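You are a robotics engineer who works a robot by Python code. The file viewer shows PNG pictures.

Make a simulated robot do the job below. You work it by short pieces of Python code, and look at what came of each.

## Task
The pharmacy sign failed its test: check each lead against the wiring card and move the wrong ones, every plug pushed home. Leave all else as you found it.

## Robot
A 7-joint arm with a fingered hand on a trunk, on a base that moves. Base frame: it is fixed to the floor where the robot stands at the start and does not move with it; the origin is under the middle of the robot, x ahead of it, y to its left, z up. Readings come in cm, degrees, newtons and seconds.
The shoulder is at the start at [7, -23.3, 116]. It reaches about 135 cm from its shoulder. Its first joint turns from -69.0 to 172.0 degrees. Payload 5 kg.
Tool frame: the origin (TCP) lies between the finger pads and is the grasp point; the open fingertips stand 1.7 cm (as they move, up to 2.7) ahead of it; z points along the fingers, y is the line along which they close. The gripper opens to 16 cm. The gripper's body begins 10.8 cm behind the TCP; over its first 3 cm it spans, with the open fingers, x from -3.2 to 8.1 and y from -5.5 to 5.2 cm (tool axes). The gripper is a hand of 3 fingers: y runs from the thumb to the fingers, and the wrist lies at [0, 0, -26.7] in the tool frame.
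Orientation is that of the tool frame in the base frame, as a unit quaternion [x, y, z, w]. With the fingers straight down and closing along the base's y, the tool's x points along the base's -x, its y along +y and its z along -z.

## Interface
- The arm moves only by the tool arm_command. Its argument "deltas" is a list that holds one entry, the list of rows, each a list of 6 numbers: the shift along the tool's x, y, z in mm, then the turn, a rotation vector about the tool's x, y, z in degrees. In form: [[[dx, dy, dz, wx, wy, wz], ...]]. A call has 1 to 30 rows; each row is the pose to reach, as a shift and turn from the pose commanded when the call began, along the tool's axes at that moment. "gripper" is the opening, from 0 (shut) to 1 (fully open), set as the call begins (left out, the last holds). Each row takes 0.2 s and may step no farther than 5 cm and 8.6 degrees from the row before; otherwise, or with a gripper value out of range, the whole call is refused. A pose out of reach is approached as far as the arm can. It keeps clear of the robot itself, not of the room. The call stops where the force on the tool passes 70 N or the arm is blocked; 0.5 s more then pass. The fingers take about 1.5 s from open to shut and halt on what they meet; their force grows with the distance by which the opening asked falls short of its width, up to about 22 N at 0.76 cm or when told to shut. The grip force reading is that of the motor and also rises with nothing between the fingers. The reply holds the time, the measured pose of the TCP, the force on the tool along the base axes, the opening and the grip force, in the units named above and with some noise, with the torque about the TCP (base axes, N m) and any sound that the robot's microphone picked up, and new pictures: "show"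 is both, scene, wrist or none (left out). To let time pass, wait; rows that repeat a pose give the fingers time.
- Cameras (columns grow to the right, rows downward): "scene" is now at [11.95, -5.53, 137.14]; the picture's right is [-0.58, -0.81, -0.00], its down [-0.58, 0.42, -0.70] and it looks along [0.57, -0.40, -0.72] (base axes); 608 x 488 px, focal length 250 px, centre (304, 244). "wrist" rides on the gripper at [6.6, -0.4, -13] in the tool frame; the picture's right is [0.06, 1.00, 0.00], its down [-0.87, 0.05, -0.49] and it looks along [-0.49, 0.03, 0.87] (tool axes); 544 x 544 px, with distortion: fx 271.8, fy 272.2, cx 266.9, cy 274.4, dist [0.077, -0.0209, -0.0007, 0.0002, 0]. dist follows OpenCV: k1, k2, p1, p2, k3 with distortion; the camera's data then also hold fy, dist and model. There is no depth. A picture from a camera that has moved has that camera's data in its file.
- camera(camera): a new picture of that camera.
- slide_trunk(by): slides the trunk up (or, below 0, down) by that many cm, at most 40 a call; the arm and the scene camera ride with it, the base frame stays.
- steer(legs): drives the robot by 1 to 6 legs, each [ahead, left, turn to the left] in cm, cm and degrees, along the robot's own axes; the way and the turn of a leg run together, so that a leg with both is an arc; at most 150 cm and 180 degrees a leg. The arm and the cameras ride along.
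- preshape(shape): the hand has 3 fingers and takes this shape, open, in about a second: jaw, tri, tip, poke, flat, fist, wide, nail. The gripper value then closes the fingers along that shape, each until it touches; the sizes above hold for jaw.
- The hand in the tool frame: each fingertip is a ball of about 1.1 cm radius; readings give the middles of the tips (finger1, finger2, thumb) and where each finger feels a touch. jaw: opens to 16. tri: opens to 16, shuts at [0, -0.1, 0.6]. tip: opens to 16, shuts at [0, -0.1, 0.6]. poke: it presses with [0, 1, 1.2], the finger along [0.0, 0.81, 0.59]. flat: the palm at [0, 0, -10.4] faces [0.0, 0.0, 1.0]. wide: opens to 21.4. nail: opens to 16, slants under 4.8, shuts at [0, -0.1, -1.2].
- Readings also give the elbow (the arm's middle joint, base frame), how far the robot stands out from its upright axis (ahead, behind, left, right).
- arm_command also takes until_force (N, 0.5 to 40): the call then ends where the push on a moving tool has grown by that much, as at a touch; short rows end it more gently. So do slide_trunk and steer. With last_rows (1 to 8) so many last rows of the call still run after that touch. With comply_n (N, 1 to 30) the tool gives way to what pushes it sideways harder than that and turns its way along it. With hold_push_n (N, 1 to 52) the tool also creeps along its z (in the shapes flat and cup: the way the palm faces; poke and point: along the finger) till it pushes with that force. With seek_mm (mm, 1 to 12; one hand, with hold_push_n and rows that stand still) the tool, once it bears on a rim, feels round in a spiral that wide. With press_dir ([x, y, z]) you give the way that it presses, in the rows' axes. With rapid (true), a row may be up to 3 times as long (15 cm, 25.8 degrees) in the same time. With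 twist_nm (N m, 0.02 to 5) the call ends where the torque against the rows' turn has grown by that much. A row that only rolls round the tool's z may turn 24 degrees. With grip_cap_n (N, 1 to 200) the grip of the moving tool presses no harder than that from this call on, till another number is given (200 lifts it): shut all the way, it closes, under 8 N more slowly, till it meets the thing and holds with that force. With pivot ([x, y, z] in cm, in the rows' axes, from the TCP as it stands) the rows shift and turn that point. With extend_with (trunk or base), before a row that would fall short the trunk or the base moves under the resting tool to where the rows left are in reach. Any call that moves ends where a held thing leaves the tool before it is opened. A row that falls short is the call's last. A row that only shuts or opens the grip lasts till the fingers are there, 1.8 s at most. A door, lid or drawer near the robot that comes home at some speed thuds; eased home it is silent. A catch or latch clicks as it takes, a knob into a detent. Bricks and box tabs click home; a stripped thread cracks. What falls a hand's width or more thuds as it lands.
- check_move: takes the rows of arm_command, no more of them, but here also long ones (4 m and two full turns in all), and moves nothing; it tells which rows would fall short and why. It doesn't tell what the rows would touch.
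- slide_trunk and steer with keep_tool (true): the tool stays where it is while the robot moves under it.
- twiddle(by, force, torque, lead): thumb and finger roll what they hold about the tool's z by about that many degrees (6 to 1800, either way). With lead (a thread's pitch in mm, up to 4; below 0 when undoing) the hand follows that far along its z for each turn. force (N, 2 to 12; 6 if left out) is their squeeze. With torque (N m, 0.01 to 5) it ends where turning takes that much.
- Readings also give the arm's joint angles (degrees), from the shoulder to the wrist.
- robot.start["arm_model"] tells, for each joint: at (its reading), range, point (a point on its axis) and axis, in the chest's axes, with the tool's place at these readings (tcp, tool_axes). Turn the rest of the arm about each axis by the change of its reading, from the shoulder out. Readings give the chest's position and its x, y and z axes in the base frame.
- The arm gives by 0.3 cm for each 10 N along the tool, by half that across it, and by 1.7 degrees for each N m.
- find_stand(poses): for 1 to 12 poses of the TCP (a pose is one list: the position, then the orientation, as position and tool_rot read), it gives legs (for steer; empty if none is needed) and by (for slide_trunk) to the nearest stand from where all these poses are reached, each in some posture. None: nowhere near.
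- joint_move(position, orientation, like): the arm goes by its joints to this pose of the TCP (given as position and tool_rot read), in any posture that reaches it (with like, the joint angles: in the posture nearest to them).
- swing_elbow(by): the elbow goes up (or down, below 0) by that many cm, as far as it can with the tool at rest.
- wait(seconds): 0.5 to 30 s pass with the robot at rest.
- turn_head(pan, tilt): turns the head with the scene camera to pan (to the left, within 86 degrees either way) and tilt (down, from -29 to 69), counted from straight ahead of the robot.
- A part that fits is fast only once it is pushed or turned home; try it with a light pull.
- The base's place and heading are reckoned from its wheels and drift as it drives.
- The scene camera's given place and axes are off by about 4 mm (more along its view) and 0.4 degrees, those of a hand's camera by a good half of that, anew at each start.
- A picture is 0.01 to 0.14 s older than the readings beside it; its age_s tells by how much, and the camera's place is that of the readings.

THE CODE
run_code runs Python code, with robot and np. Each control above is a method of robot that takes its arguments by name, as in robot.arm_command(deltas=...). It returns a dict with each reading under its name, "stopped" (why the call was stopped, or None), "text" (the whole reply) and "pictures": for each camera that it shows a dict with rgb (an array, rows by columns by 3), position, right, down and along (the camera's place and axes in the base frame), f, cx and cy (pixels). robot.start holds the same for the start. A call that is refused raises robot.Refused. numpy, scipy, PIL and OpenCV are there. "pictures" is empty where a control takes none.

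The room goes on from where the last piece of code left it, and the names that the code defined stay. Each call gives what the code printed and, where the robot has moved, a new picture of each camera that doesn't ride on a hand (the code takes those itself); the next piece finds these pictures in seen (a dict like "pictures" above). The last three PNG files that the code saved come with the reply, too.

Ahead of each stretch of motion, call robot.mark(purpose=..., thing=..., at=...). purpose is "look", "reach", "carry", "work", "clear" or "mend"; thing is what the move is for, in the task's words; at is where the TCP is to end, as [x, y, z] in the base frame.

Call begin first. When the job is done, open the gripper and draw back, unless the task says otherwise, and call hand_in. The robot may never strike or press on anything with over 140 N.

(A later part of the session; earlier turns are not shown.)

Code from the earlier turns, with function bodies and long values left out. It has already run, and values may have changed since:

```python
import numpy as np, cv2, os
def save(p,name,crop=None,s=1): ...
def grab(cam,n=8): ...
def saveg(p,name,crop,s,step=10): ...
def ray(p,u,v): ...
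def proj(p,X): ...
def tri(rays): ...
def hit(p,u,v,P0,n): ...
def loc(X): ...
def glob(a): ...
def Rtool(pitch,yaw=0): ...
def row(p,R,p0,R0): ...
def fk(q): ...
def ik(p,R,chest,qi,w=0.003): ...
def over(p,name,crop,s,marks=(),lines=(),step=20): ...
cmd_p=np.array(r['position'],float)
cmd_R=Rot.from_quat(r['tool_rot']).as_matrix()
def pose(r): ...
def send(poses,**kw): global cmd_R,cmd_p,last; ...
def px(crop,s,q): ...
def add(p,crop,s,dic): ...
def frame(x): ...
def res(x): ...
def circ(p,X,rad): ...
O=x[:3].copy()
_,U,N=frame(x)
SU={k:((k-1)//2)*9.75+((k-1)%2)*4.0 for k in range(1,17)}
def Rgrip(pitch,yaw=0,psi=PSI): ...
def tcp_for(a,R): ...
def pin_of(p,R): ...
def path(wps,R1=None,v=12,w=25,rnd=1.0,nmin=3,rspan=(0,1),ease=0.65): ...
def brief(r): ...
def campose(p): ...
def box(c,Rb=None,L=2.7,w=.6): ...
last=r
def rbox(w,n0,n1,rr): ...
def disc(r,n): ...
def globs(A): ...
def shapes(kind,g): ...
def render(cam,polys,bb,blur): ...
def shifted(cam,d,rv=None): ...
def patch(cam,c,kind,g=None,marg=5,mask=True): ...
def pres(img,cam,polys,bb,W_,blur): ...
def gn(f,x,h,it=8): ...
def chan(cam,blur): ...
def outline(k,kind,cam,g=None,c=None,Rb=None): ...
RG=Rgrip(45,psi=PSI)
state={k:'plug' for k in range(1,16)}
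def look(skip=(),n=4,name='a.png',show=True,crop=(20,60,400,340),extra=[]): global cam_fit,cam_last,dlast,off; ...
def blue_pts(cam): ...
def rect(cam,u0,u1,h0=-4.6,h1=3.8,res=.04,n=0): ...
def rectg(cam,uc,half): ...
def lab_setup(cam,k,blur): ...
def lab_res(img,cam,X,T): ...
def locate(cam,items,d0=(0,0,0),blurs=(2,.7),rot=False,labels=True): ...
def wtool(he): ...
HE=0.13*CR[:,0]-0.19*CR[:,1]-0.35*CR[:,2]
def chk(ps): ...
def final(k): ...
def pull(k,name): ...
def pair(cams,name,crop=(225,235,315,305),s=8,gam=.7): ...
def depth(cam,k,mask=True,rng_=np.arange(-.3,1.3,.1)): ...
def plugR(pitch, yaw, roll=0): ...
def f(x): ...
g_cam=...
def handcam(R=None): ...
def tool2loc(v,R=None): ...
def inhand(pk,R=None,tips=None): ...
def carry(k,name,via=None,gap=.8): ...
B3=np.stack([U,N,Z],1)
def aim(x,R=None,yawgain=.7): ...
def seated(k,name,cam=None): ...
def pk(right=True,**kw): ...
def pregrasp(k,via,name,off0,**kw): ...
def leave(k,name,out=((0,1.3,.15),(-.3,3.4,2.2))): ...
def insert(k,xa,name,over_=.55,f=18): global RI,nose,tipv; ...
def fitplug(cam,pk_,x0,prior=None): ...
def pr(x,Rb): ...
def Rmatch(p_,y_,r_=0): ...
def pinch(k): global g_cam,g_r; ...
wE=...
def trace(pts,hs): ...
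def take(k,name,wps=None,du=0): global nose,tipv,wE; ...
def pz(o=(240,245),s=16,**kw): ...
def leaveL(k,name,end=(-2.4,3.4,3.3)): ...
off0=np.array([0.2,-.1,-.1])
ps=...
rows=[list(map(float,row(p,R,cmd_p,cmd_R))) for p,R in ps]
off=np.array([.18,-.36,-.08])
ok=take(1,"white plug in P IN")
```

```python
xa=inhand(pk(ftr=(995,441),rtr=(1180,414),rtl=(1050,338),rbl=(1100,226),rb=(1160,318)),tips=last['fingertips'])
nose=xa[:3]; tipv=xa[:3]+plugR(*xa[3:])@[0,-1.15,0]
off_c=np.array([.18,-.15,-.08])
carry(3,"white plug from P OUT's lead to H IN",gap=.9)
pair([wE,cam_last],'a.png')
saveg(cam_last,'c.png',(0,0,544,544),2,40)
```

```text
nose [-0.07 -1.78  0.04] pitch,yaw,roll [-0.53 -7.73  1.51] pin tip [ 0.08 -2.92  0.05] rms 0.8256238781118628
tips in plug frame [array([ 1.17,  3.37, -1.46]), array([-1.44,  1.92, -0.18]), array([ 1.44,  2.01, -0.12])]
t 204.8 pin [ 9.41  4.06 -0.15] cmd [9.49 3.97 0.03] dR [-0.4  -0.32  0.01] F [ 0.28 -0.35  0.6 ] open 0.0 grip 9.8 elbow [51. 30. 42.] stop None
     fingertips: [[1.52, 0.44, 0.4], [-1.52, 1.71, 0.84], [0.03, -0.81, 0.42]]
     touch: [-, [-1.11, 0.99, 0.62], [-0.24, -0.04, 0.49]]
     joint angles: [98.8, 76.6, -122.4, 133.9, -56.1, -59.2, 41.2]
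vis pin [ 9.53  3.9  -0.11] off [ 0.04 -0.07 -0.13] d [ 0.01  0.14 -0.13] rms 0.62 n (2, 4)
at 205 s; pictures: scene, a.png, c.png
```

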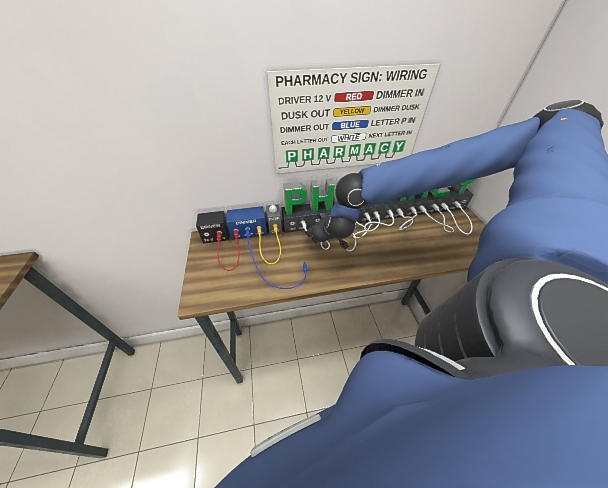

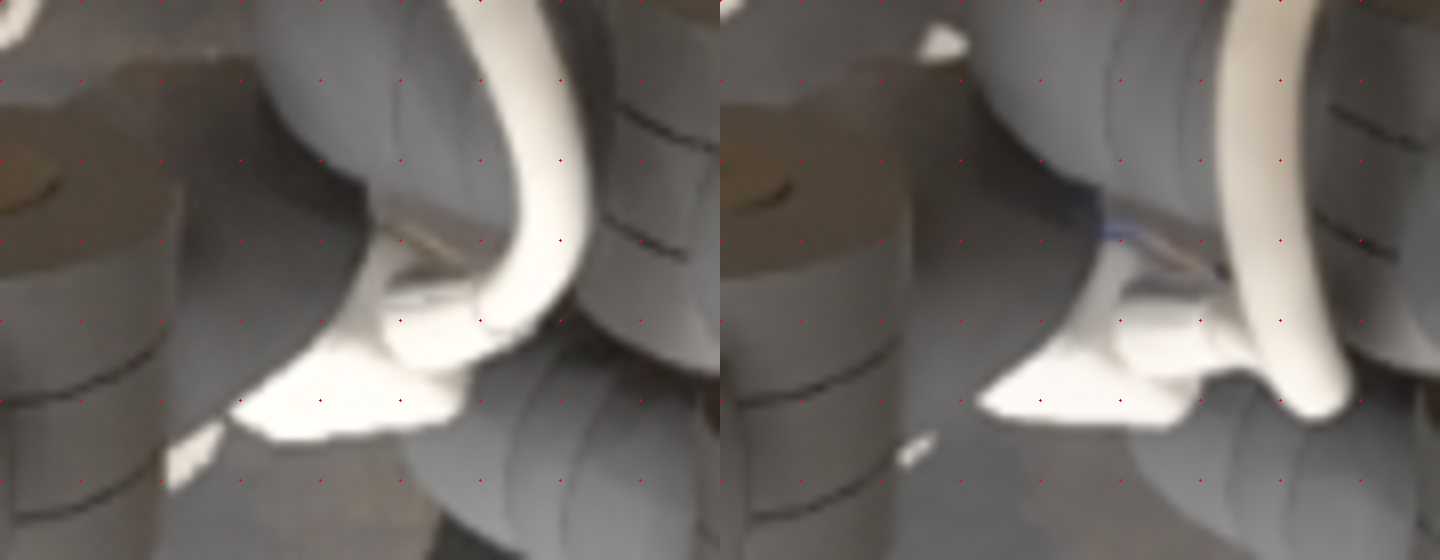

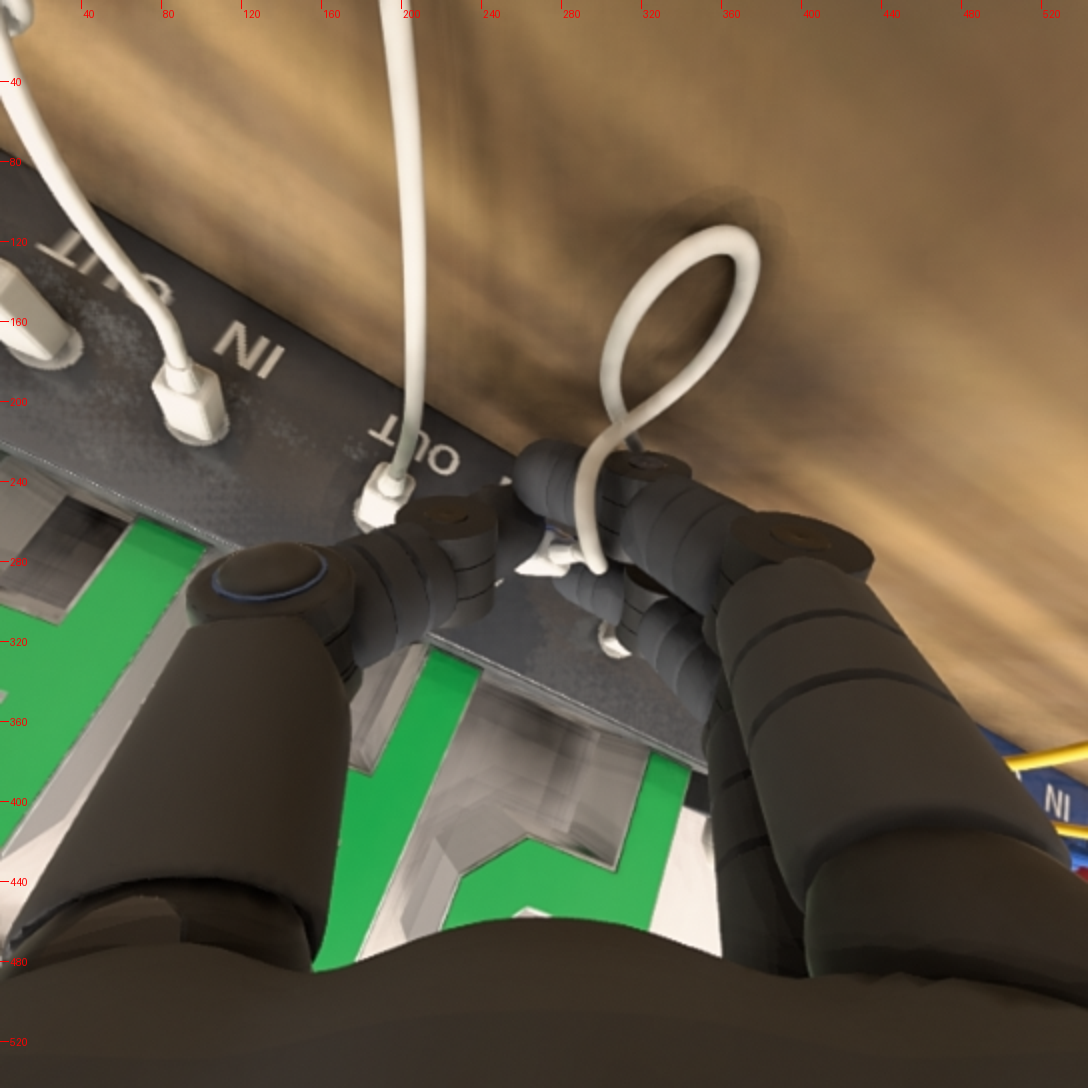

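```python
xa=inhand(pk(ftr=(1003,419),rtr=(1180,424),rtl=(1066,340),rbl=(1118,235),rb=(1168,328)),tips=last['fingertips'])
hc=handcam(); hc['rgb']=cam_last['rgb']
over(hc,'a.png',(240,245,300,300),16,[],outline(3,'plug',hc,c=xa[:3],Rb=plugR(*xa[3:])),10)
```

```text
nose [-0.08 -1.75 -0.18] pitch,yaw,roll [ 4.51 -9.55 -0.61] pin tip [ 0.11 -2.88 -0.27] rms 0.8074518134055214
tips in plug frame [array([ 1.34,  3.17, -1.48]), array([-1.48,  1.93, -0.25]), array([ 1.5 ,  1.87, -0.04])]
at 205 s; pictures: a.png
```

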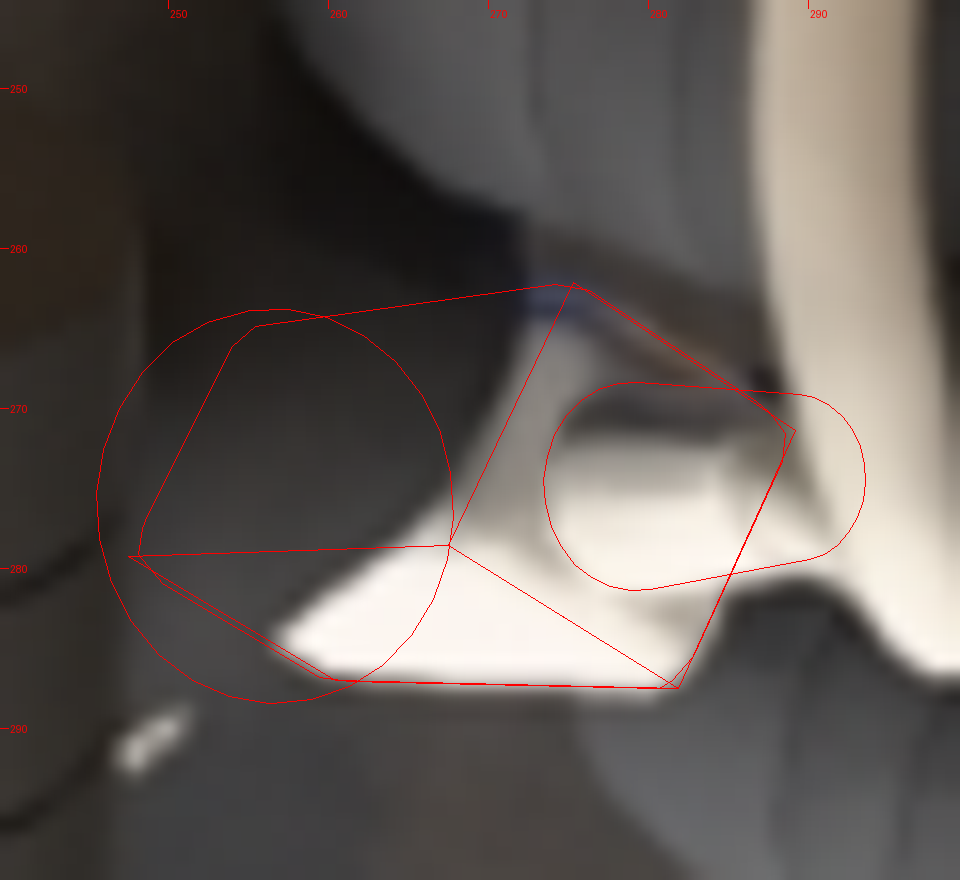

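```python
RI_,n_,t_=aim(xa); print(n_,t_)
chk(path([np.array([SU[3],0,0])-t_-off+[0,-1.7,0]],RI_))
ok=insert(3,xa,"push the white plug home in H IN")
print(ok)
seated(3,'b.png')
```

```text
[-0.29 -1.73 -0.04] [-0.23 -2.88 -0.04]
t 212.0 pin [9.97 2.08 0.15] cmd [9.99 1.75 0.18] dR [-0.29 -0.24 -0.01] F [-0.87  5.48  1.6 ] open 0.0 grip 21.8 elbow [56. 36. 40.] stop None
     fingertips: [[1.54, 0.49, 0.4], [-1.55, 1.21, 0.65], [0.0, -0.35, 0.16]]
     touch: [-, [-1.19, 0.94, 0.63], [0.14, 0.11, 0.29]]
     joint angles: [94.8, 84.4, -122.5, 132.6, -27.9, -58.3, 6.9]
vis pin [10.1   1.89  0.2 ] off [0.11 0.14 0.03] d [ 0.24  0.22 -0.08] rms 0.64 n (1, 4)
nose [0.06 0.16 0.16]
False
at 212 s; pictures: scene, b.png
```

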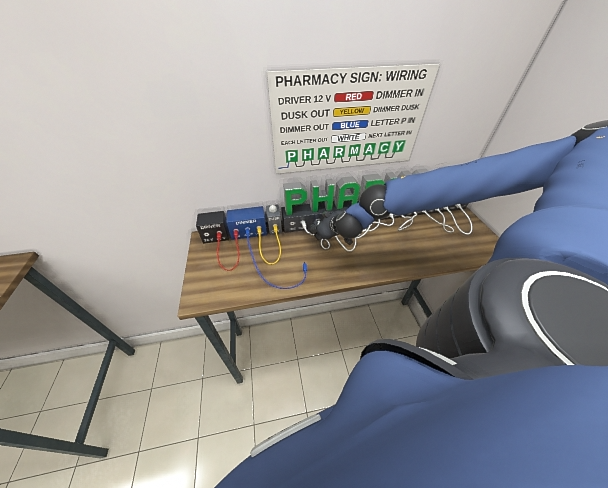

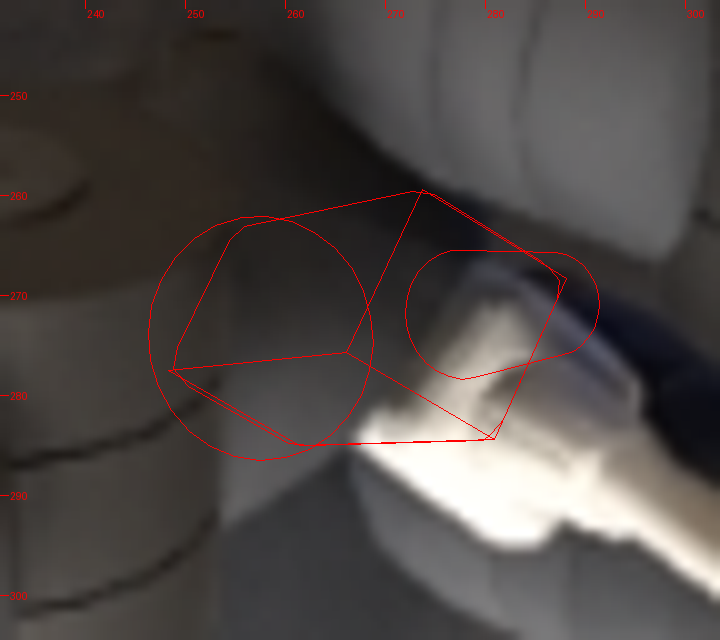

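```python
print(last['text'])
wq=grab('wrist',6)
saveg(wq,'c.png',(140,140,420,400),4,20)
pair([wq],'a.png',crop=(245,250,325,325),s=13,gam=.8)
sc=grab('scene',6); saveg(sc,'b.png',(285,200,365,260),14,10)
```

```text
time: 212.0
position: [62.16, -34.71, 86.53]
tool_rot: [-0.079, 0.904, -0.171, 0.385]
contact_force: [-4.6, 3.1, 1.6]
moment: [0.05, 0.02, 0.07]
opening: 0.0
grip_force: 21.8
shape: tip
fingertips: [[1.54, 0.49, 0.4], [-1.55, 1.21, 0.65], [0.0, -0.35, 0.16]]
touch: [-, [-1.19, 0.94, 0.63], [0.14, 0.11, 0.29]]
joint angles: [94.8, 84.4, -122.5, 132.6, -27.9, -58.3, 6.9]
elbow: [12.72, -61.94, 126.93]
joints allow a turn about the tool's z of: [160.0, -180.0]
trunk travel left (down, up): [-67.2, 26.8]
robot x, y, heading: [-2.96, 17.11, -0.3]
stands out: [68.7, 28.0, 28.0, 88.4]
chest position: [-2.65, 16.35, 128.11]
chest axes: [[1.0, -0.0034, -0.0022], [0.0034, 1.0, 0.0056], [0.0021, -0.0056, 1.0]]
head pan, tilt: [-35.4, 45.5]
stops so far: 1
at 212 s; pictures: c.png, a.png, b.png
```

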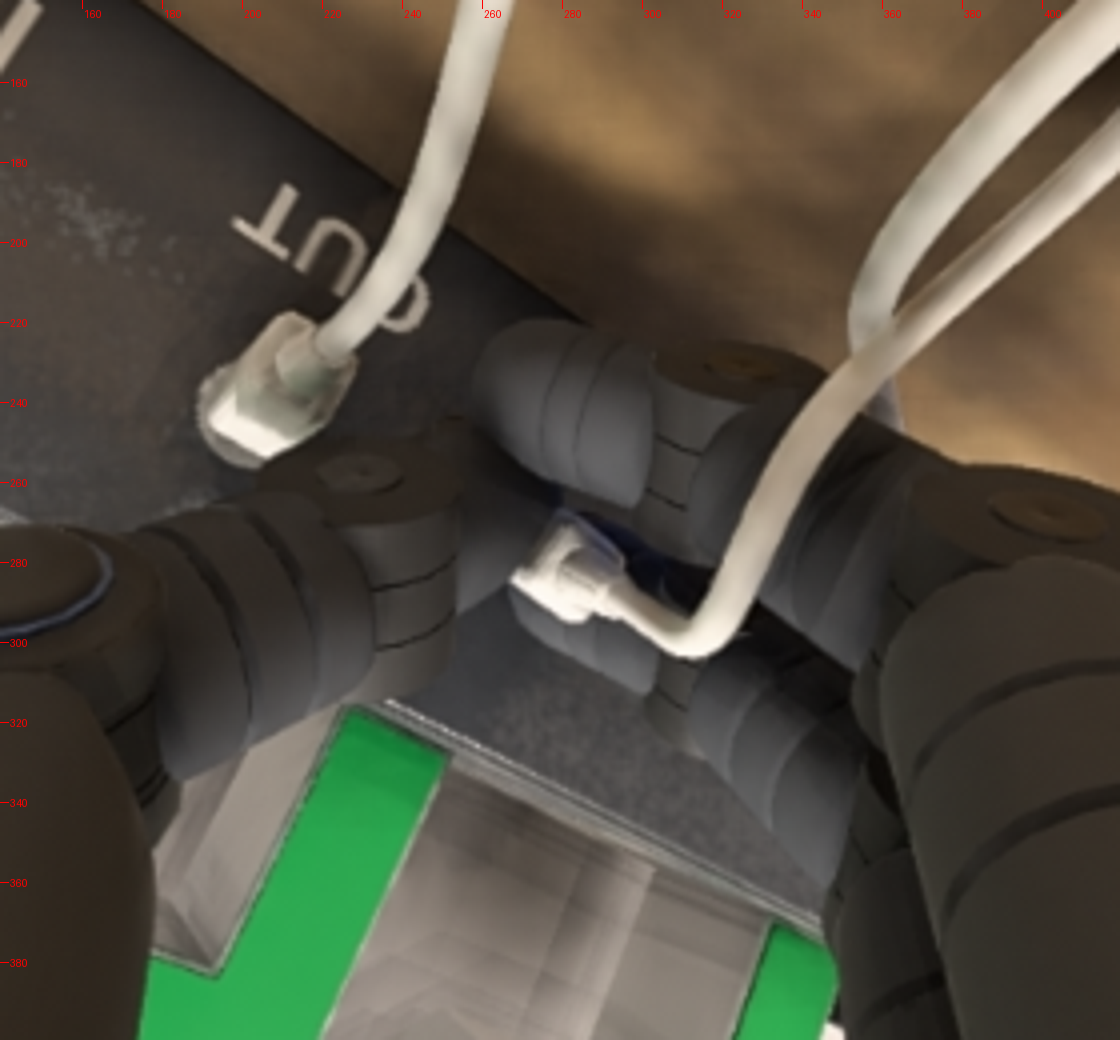

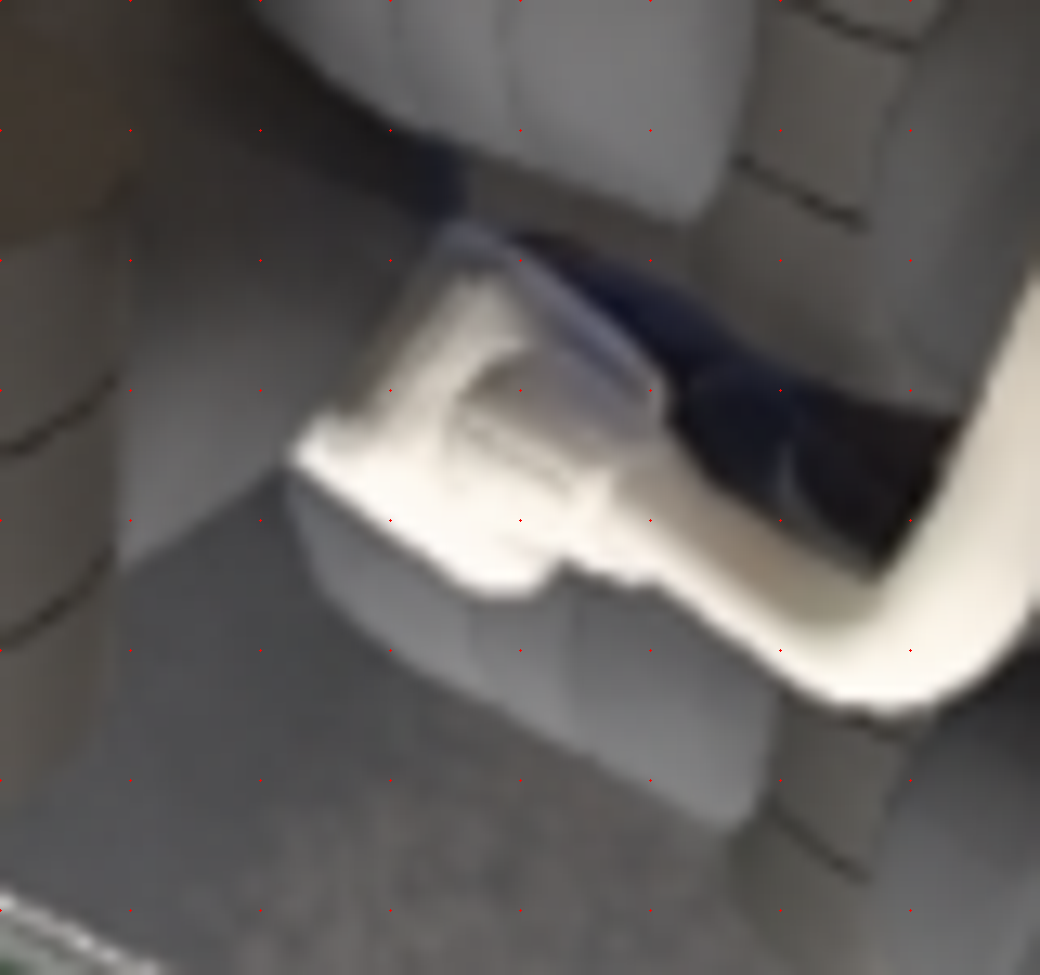

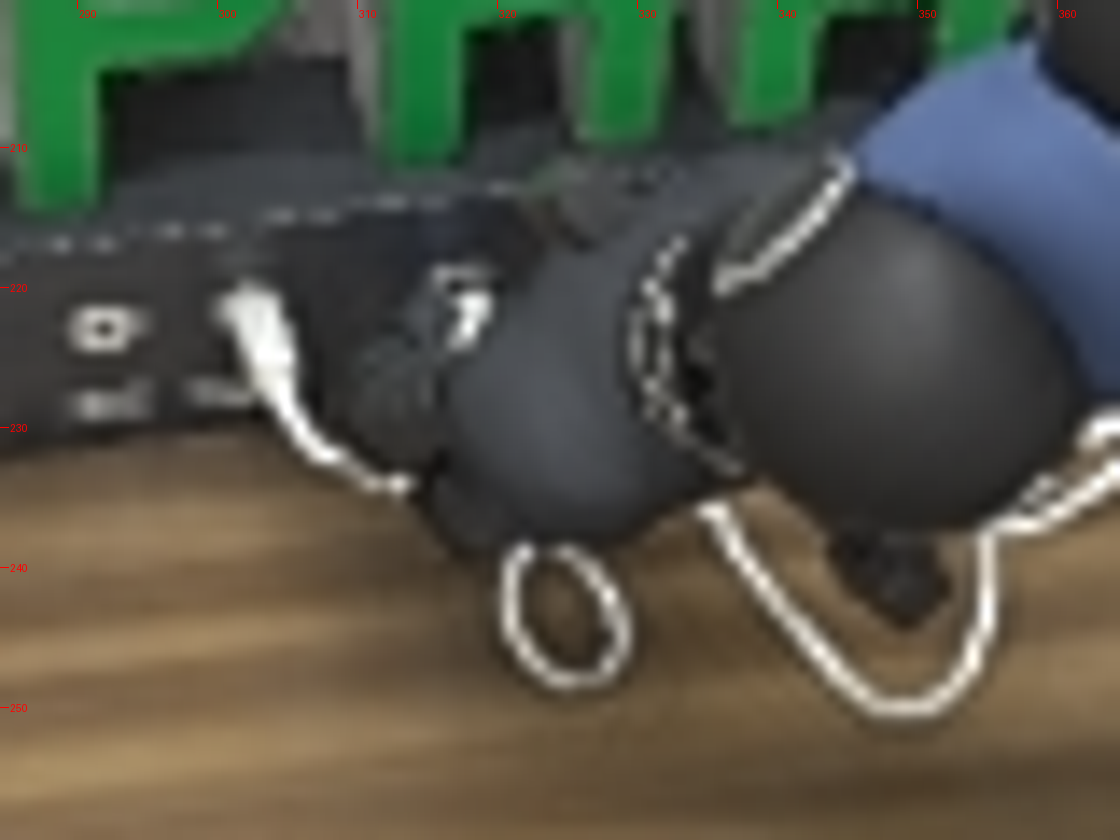

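```python
pq=pz(o=(245,250),s=13,ftr=(290,455),rtr=(520,600),rbl=(465,222),rbr=(668,385),rb=(520,425),re=(615,505))
p_,R_=campose(cam_fit); tcp_true=p_-R_@HE
tipsL=[loc(tcp_true+R_@np.array(t_)) for t_ in last['fingertips']]; print('tips',tipsL)
print('touch',[None if t_ is None else loc(tcp_true+R_@np.array(t_)) for t_ in last['touch']])
for n0 in (None,-.6,-.3,0,.3):
    pr=(lambda x,Rb:[0]) if n0 is None else (lambda x,Rb,n0=n0:[((x[:3]+Rb@[0,-1.15,0])[1]-n0)/.02])
    x=fitplug(cam_fit,pq,[9.75,.8,0,20,-10,0],pr); Rb=plugR(*x[3:])
    print(n0,[ (Rb.T@(t_-x[:3])).round(2) for t_ in tipsL])
    if n0==0: xq=x
cf=dict(cam_fit); cf['rgb']=wq['rgb']
over(cf,'a.png',(235,240,325,325),12,[glob([9.75,0,0])],outline(3,'plug',cf,c=xq[:3],Rb=plugR(*xq[3:])),10)
over(cf,'b.png',(170,195,250,275),12,[],outline(4,'plug',cf),10)
```

```text
tips [array([10.94,  3.41, -1.38]), array([8.65, 1.94, 0.26]), array([10.83,  2.47,  0.11])]
touch [None, array([9.07, 2.03, 0.13]), array([10.51,  2.63, -0.24])]
nose [10.21  2.14  0.18] pitch,yaw,roll [15.35 -0.77 -3.71] tip [10.23  1.03 -0.12] grip pt [10.19  3.88  0.66] rms 0.6742175453859697
None [array([ 0.86,  0.8 , -1.79]), array([-1.57, -0.16,  0.02]), array([ 0.63,  0.29, -0.11])]
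nose [ 9.51  0.52 -0.21] pitch,yaw,roll [13.95 -2.84 -3.72] tip [ 9.57 -0.6  -0.48] grip pt [9.42 2.26 0.23] rms 1.1172717140922555
-0.6 [array([ 1.68,  2.45, -1.72]), array([-0.8 ,  1.53,  0.05]), array([ 1.42,  1.91, -0.05])]
nose [ 9.64  0.82 -0.13] pitch,yaw,roll [14.2  -2.47 -3.7 ] tip [ 9.69 -0.3  -0.42] grip pt [9.57 2.56 0.31] rms 1.003840475799016
-0.3 [array([ 1.52,  2.15, -1.74]), array([-0.95,  1.22,  0.04]), array([ 1.27,  1.61, -0.07])]
nose [ 9.77  1.11 -0.06] pitch,yaw,roll [14.46 -2.09 -3.69] tip [ 9.81  0.   -0.35] grip pt [9.71 2.86 0.39] rms 0.89571100413321
0 [array([ 1.37,  1.85, -1.76]), array([-1.1 ,  0.91,  0.03]), array([ 1.12,  1.32, -0.09])]
nose [9.9  1.41 0.01] pitch,yaw,roll [14.72 -1.71 -3.69] tip [ 9.93  0.3  -0.28] grip pt [9.85 3.15 0.47] rms 0.7987546639721792
0.3 [array([ 1.21,  1.55, -1.77]), array([-1.24,  0.6 ,  0.02]), array([ 0.97,  1.02, -0.1 ])]
at 212 s; pictures: a.png, b.png
```

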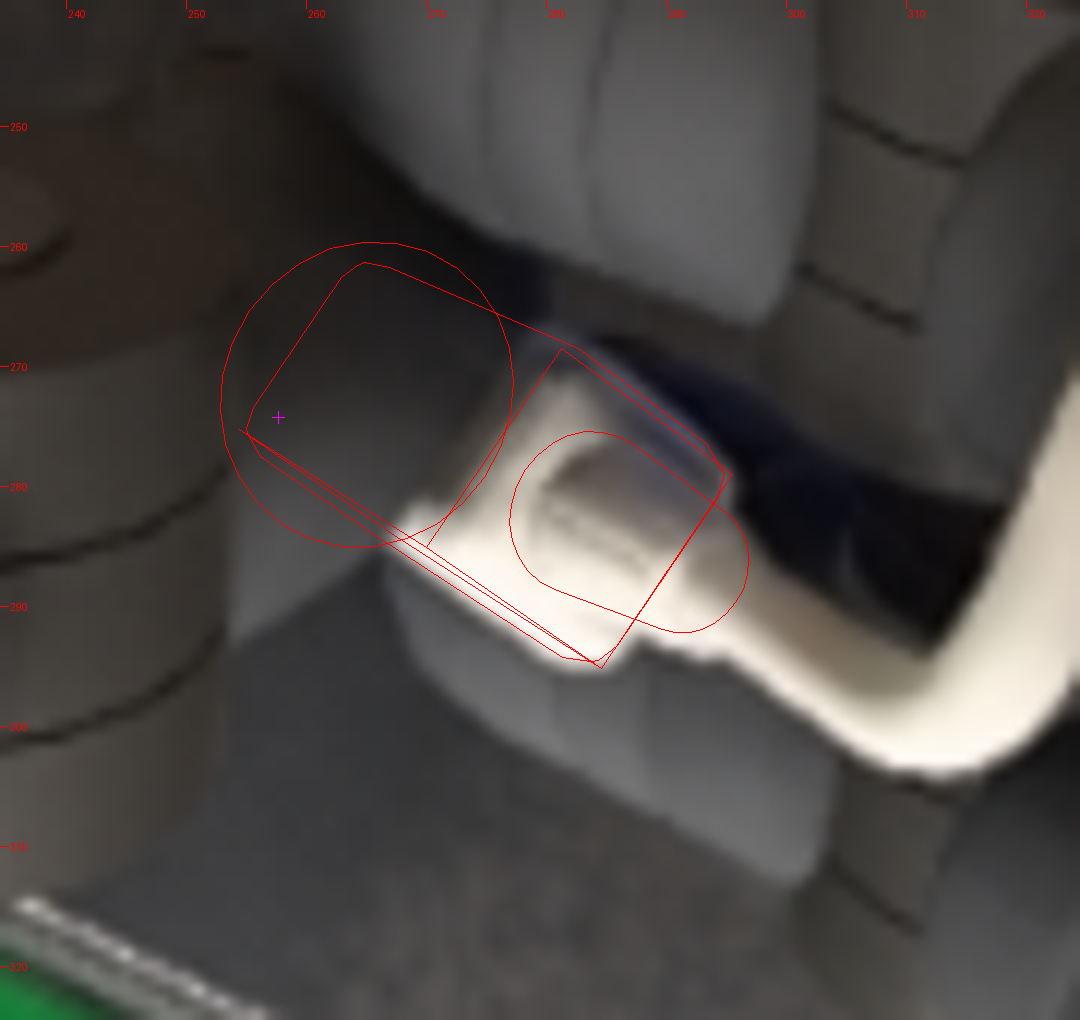

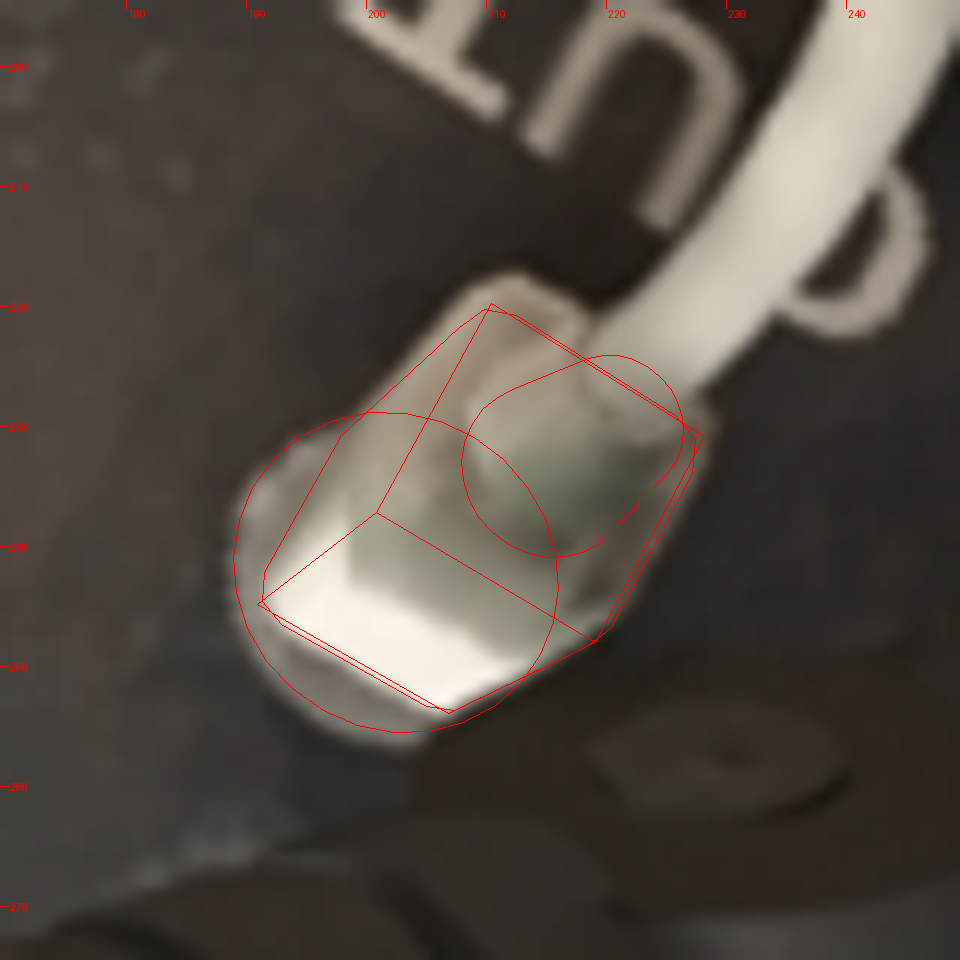

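```python
def relpose(x,true):  # plug pose in the tool frame from its pose in the sign frame
    Rb=B3@plugR(*x[3:]); return cmd_R.T@(B3@(x[:3]-true)), cmd_R.T@Rb
true=pin_of(tcp_true,R_)
Mq=plugR(xq[3],xq[4],0).T
RI=B3@Mq@B3.T@cmd_R
tipv=Mq@(xq[:3]+plugR(*xq[3:])@[0,-1.15,0]-true); nose=Mq@(xq[:3]-true); print(tipv,nose)
off=np.array([.1,-.07,-.02])
t=np.array([SU[3],.55,0])-tipv-off; c=pin_of(cmd_p,cmd_R)
robot.mark(purpose='mend',thing='white plug that missed H IN: level it and line it up again',at=list(map(float,tcp_for(t,RI))))
ps=chk(path([c+[0,.65,0],t],RI,v=2,w=15,rnd=.2,rspan=(.25,1)))
send(ps,until_force=8)
look(skip=(3,2,1),show=False,n=3)
pair([wq,cam_last],'a.png',crop=(240,245,325,325),s=8,gam=.9)
saveg(cam_last,'c.png',(140,140,420,400),4,20)
```

```text
[-0.35 -1.96 -0.06] [-0.35 -0.81 -0.06]
t 214.0 pin [ 9.96  2.7  -0.09] cmd [10.    2.58  0.08] dR [ 0.02  0.16 -0.33] F [-0.35 -0.28  1.1 ] open 0.0 grip 10.1 elbow [55. 35. 37.] stop None
     fingertips: [[1.54, 0.49, 0.4], [-1.51, 1.21, 0.74], [0.01, -0.43, 0.32]]
     touch: [-, [-1.14, 0.94, 0.62], [0.12, 0.09, 0.42]]
     joint angles: [71.4, 81.5, -123.2, 132.4, 48.2, -60.2, -55.2]
vis pin [10.09  2.53  0.08] off [ 0.08 -0.05 -0.  ] d [ 0.38  0.03 -0.22] rms 0.65 n (2, 4)
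at 215 s; pictures: scene, a.png, c.png
```

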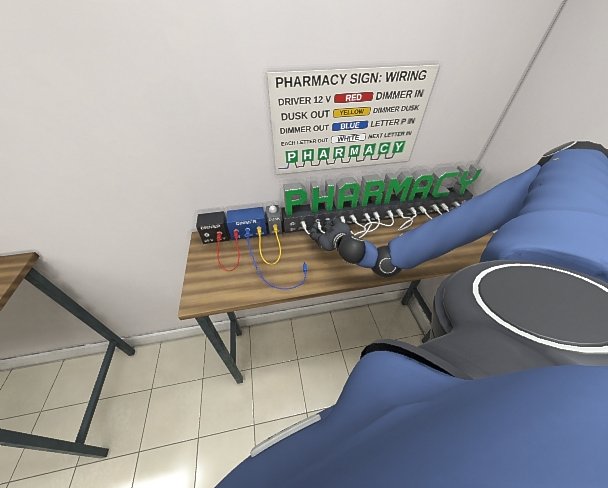

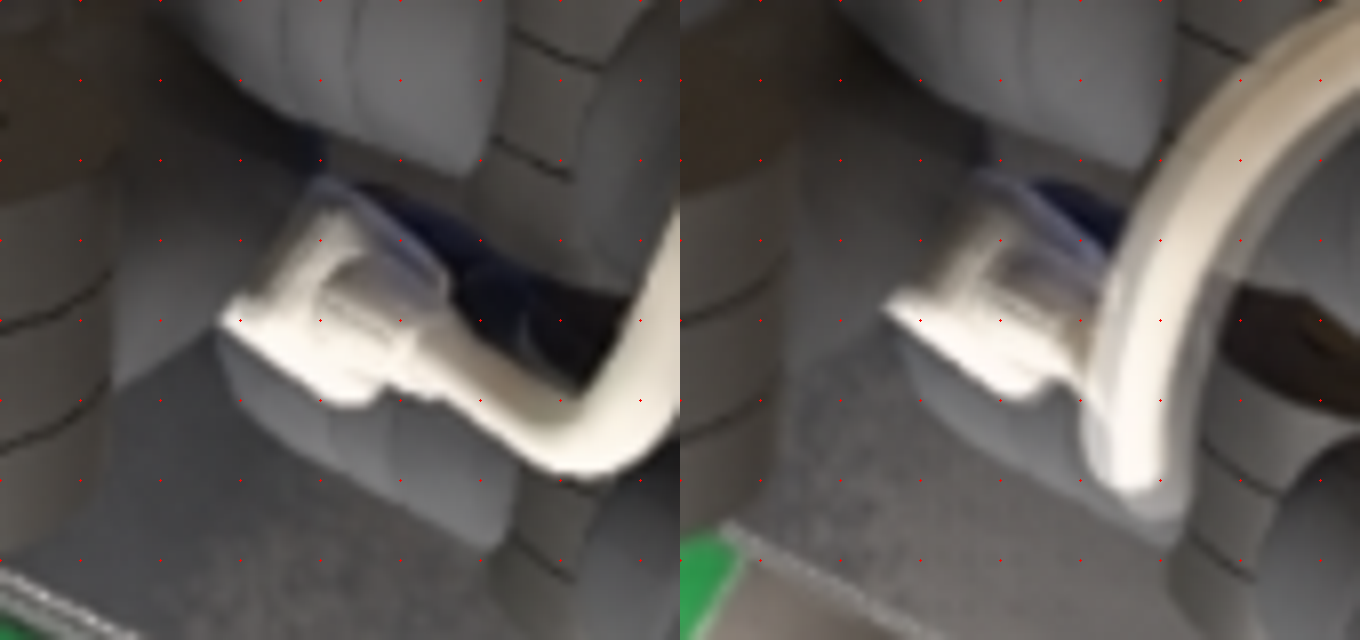

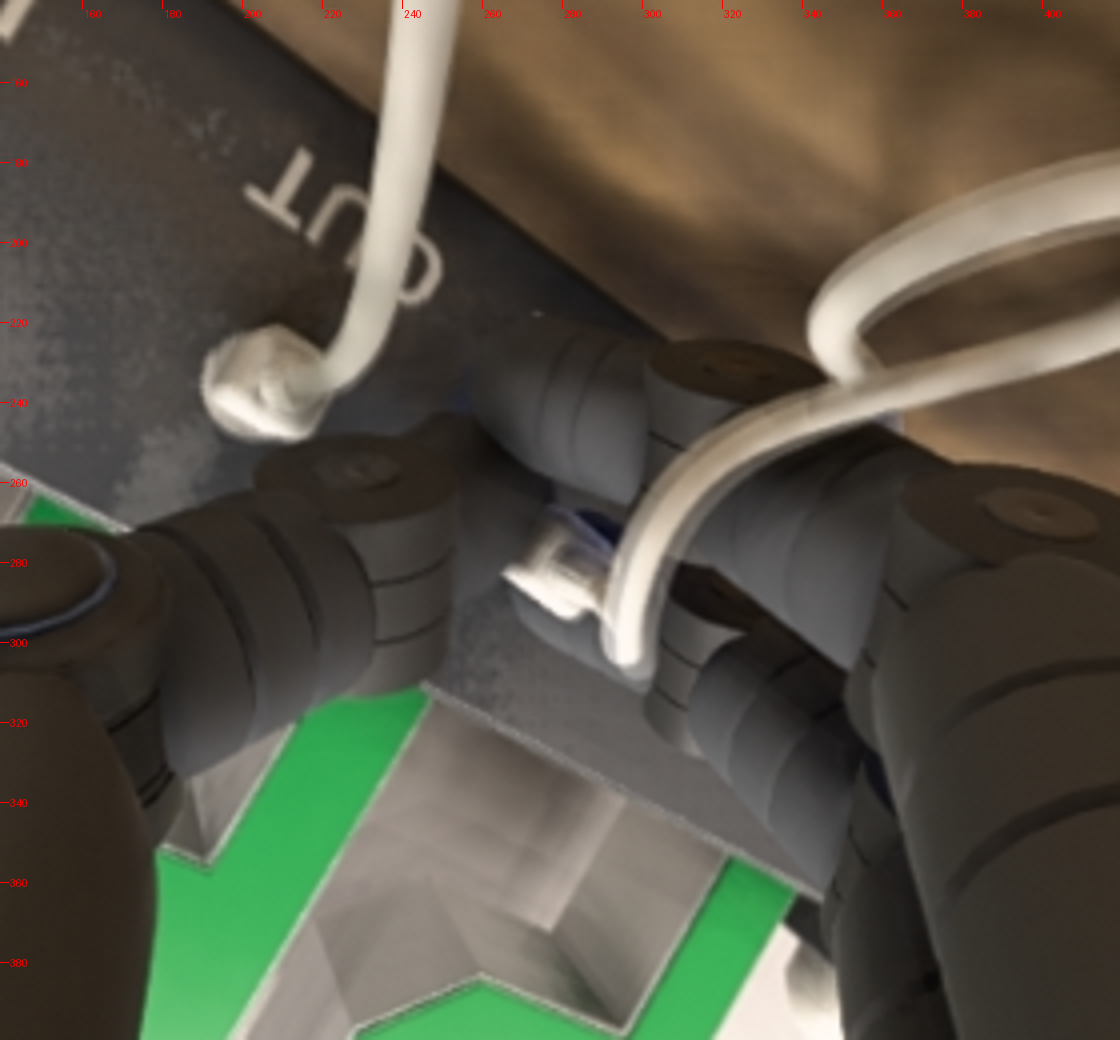

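```python
look(skip=(3,2,1),show=False,n=4)
x2=np.r_[pin_of(cmd_p,cmd_R)+off+nose,0,0,-3.7]
over(cam_fit,'a.png',(245,250,315,315),14,[glob([9.75,0,0])],outline(3,'plug',cam_fit,c=x2[:3],Rb=plugR(*x2[3:])),10)
pair([cam_last],'b.png',crop=(245,250,325,325),s=13,gam=.9)
print(x2)
```

```text
vis pin [10.09  2.55  0.06] off [ 0.09 -0.03 -0.02] d [ 0.44  0.03 -0.21] rms 0.66 n (2, 4)
[ 9.74  1.74  0.    0.    0.   -3.7 ]
at 219 s; pictures: a.png, b.png
```

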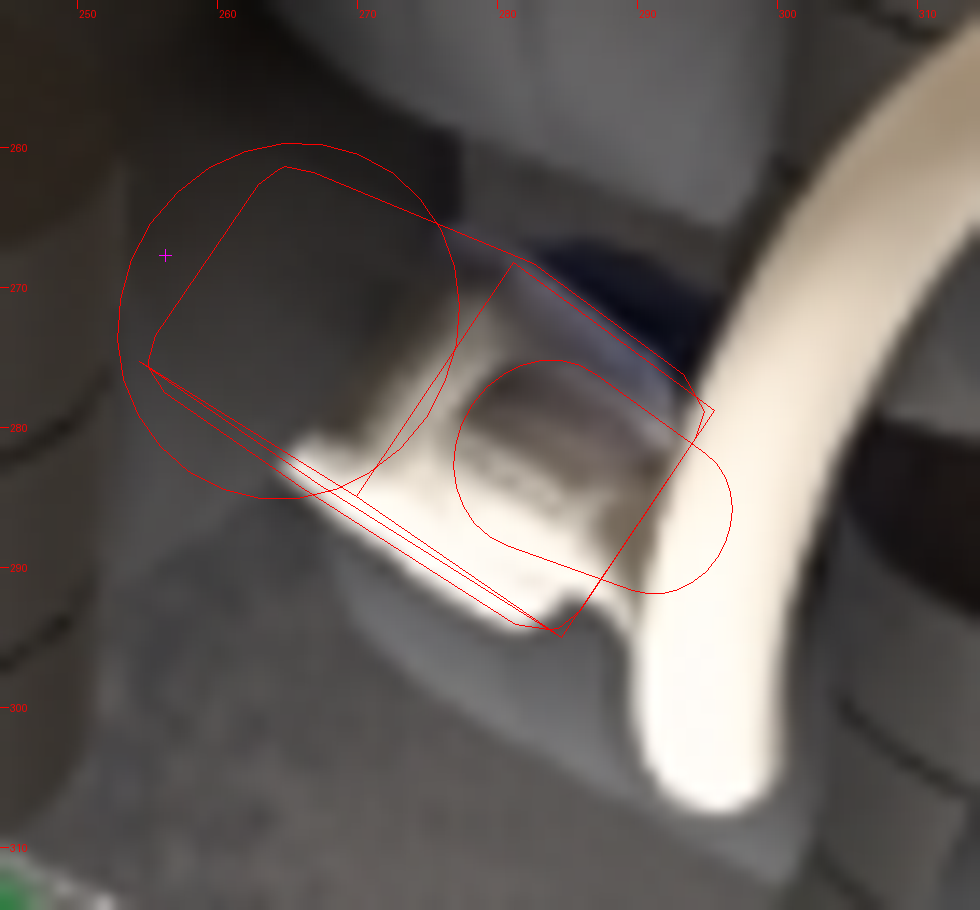

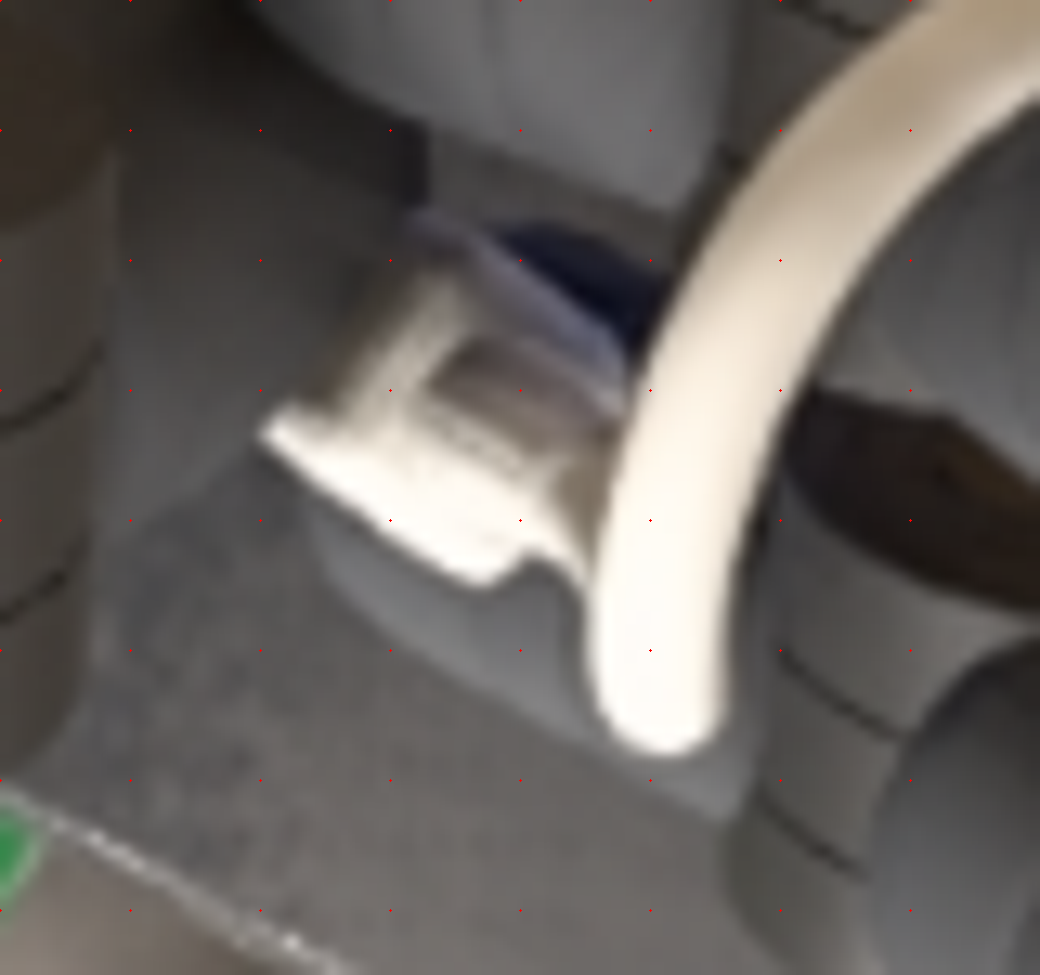

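```python
p_,R_=campose(cam_fit); tcp_true=p_-R_@HE; true=pin_of(tcp_true,R_)
tipsL=[loc(tcp_true+R_@np.array(t_)) for t_ in last['fingertips']]
def prs(x,Rb):
    a,b=[Rb.T@(t_-x[:3]) for t_ in tipsL[1:]]; return [(a[0]+b[0])/2/.05]
xq=fitplug(cam_fit,pz(o=(245,250),s=13,ftr=(260,433),rtr=(497,590),rbl=(445,215),rb=(488,412),re=(588,490)),x2,prs)
print([(plugR(*xq[3:]).T@(t_-xq[:3])).round(2) for t_ in tipsL])
tipv=xq[:3]+plugR(*xq[3:])@[0,-1.15,0]-true; nose=xq[:3]-true
assert abs(xq[3])<4 and abs(xq[4])<5 and np.abs(true+tipv-[9.8,.55,0]).max()<.45
t=np.array([SU[3],0,0])-tipv-off
robot.mark(purpose='work',thing='push the white plug home in H IN',at=list(map(float,tcp_for(np.array([SU[3],0,0])-nose,RI))))
r=send(chk(path([t+[0,.3,0],t+[0,-.5,0]],RI,v=1.3,rnd=0,ease=0)),until_force=3.5)
if not r['stopped'] and r['contact_force'] is not None and -np.dot(r['contact_force'],-N)<4:
    ps=path([t+[.1,-1.15-.5,0]],RI,v=1.9,rnd=0,ease=0); ps.append((ps[-1][0]+.45*N-.05*U,RI))
    r=send(ps,until_force=18,last_rows=1)
look(skip=(3,2,1,4),show=False,n=3); seated(3,'b.png'); saveg(cam_last,'c.png',(140,140,420,400),4,20)
```

```text
nose [ 9.83  1.57 -0.01] pitch,yaw,roll [ 0.61 -1.18 -4.08] tip [ 9.85  0.42 -0.03] grip pt [9.79 3.37 0.01] rms 0.816303207016756
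[array([ 1.33,  1.99, -1.76]), array([-1.15,  1.04, -0.05]), array([ 1.11,  1.3 , -0.12])]
t 220.9 pin [9.99 1.92 0.05] cmd [9.99 1.92 0.05] dR [0. 0. 0.] F [ 0.07 -1.03  1.4 ] open 0.0 grip 16.6 elbow [55. 35. 36.] stop stopped in row 4: the force on the tool changed by as much as was asked; the commanded pose now lies on the row's line, as far along as the tool got
     fingertips: [[1.39, 0.39, 0.46], [-1.51, 1.21, 0.74], [0.01, -0.53, 0.4]]
     touch: [-, [-1.22, 0.87, 0.64], [0.09, 0.05, 0.43]]
     joint angles: [71.4, 81.5, -122.6, 131.7, 47.3, -59.9, -54.5]
     stopped in row 4: the force on the tool changed by as much as was asked; the commanded pose now lies on the row's line, as far along as the tool got
vis pin [10.08  1.86  0.12] off [ 0.1  -0.06  0.06] d [ 0.36  0.03 -0.25] rms 0.69 n (1, 3)
at 221 s; pictures: scene, b.png, c.png
```

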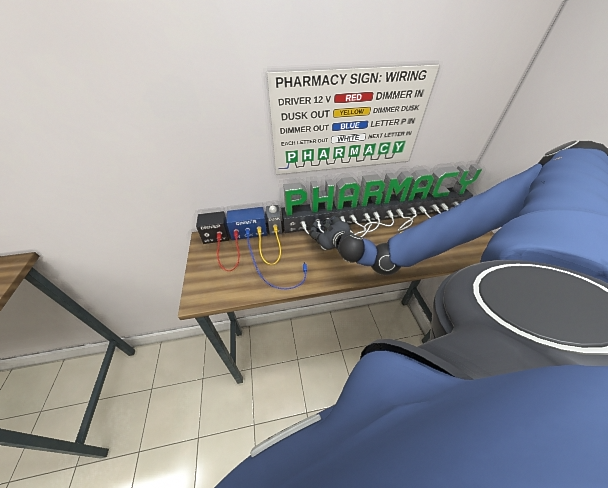

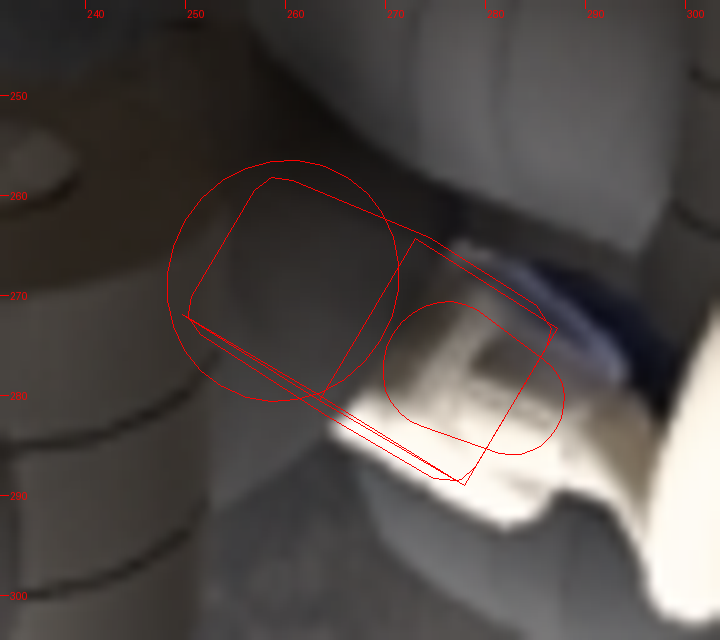

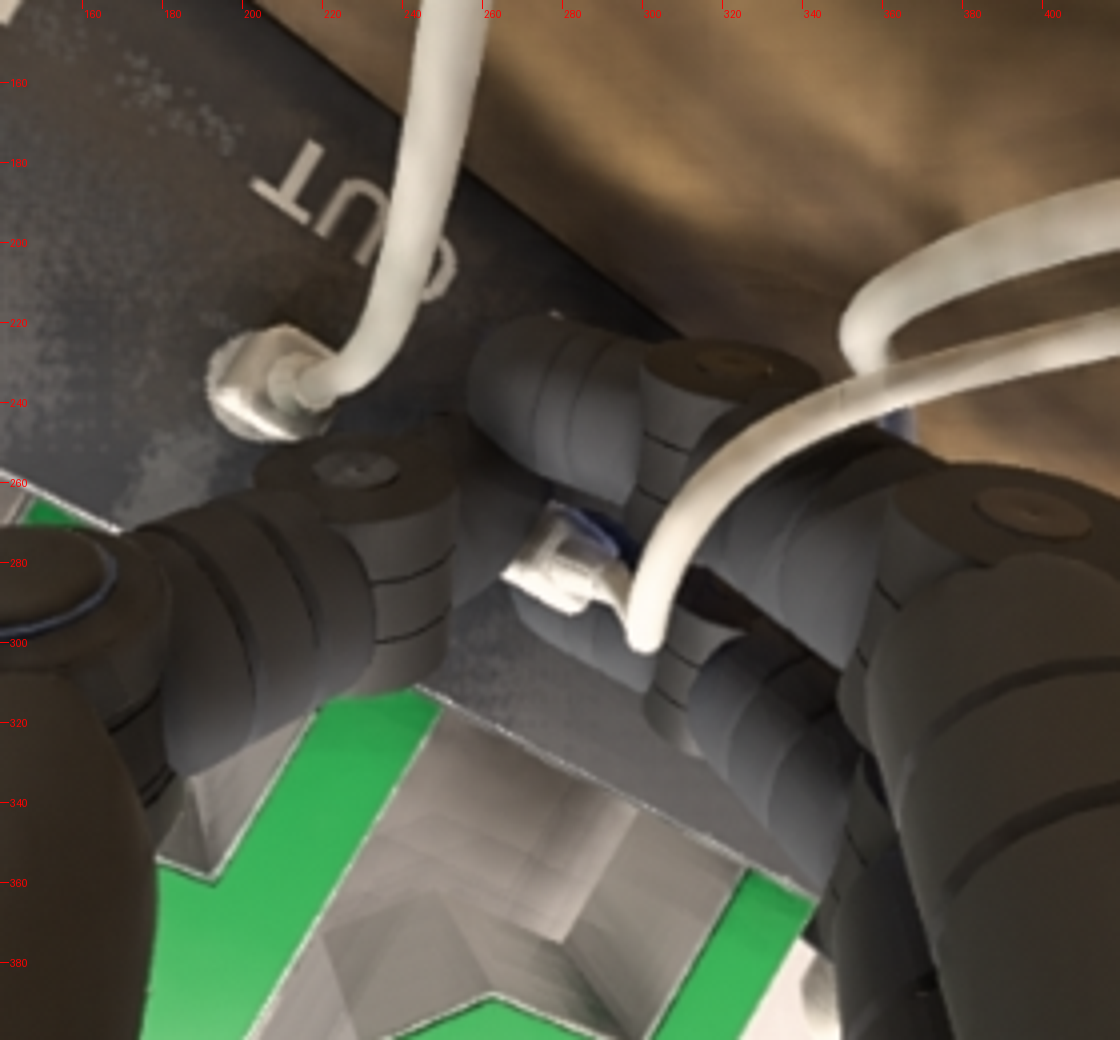

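```python
look(skip=(3,2,1),show=False,n=4)
pair([cam_last],'b.png',crop=(245,250,325,325),s=13,gam=.9)
for dd in (.9,):
    over(cam_fit,'a.png',(245,250,315,315),14,[glob([9.75,0,0])],outline(3,'plug',cam_fit,c=np.array([9.75,dd,0]),Rb=plugR(0,0,0)),10)
```

```text
vis pin [10.08  1.87  0.12] off [ 0.09 -0.05  0.06] d [ 0.36  0.03 -0.25] rms 0.69 n (2, 3)
at 221 s; pictures: b.png, a.png
```

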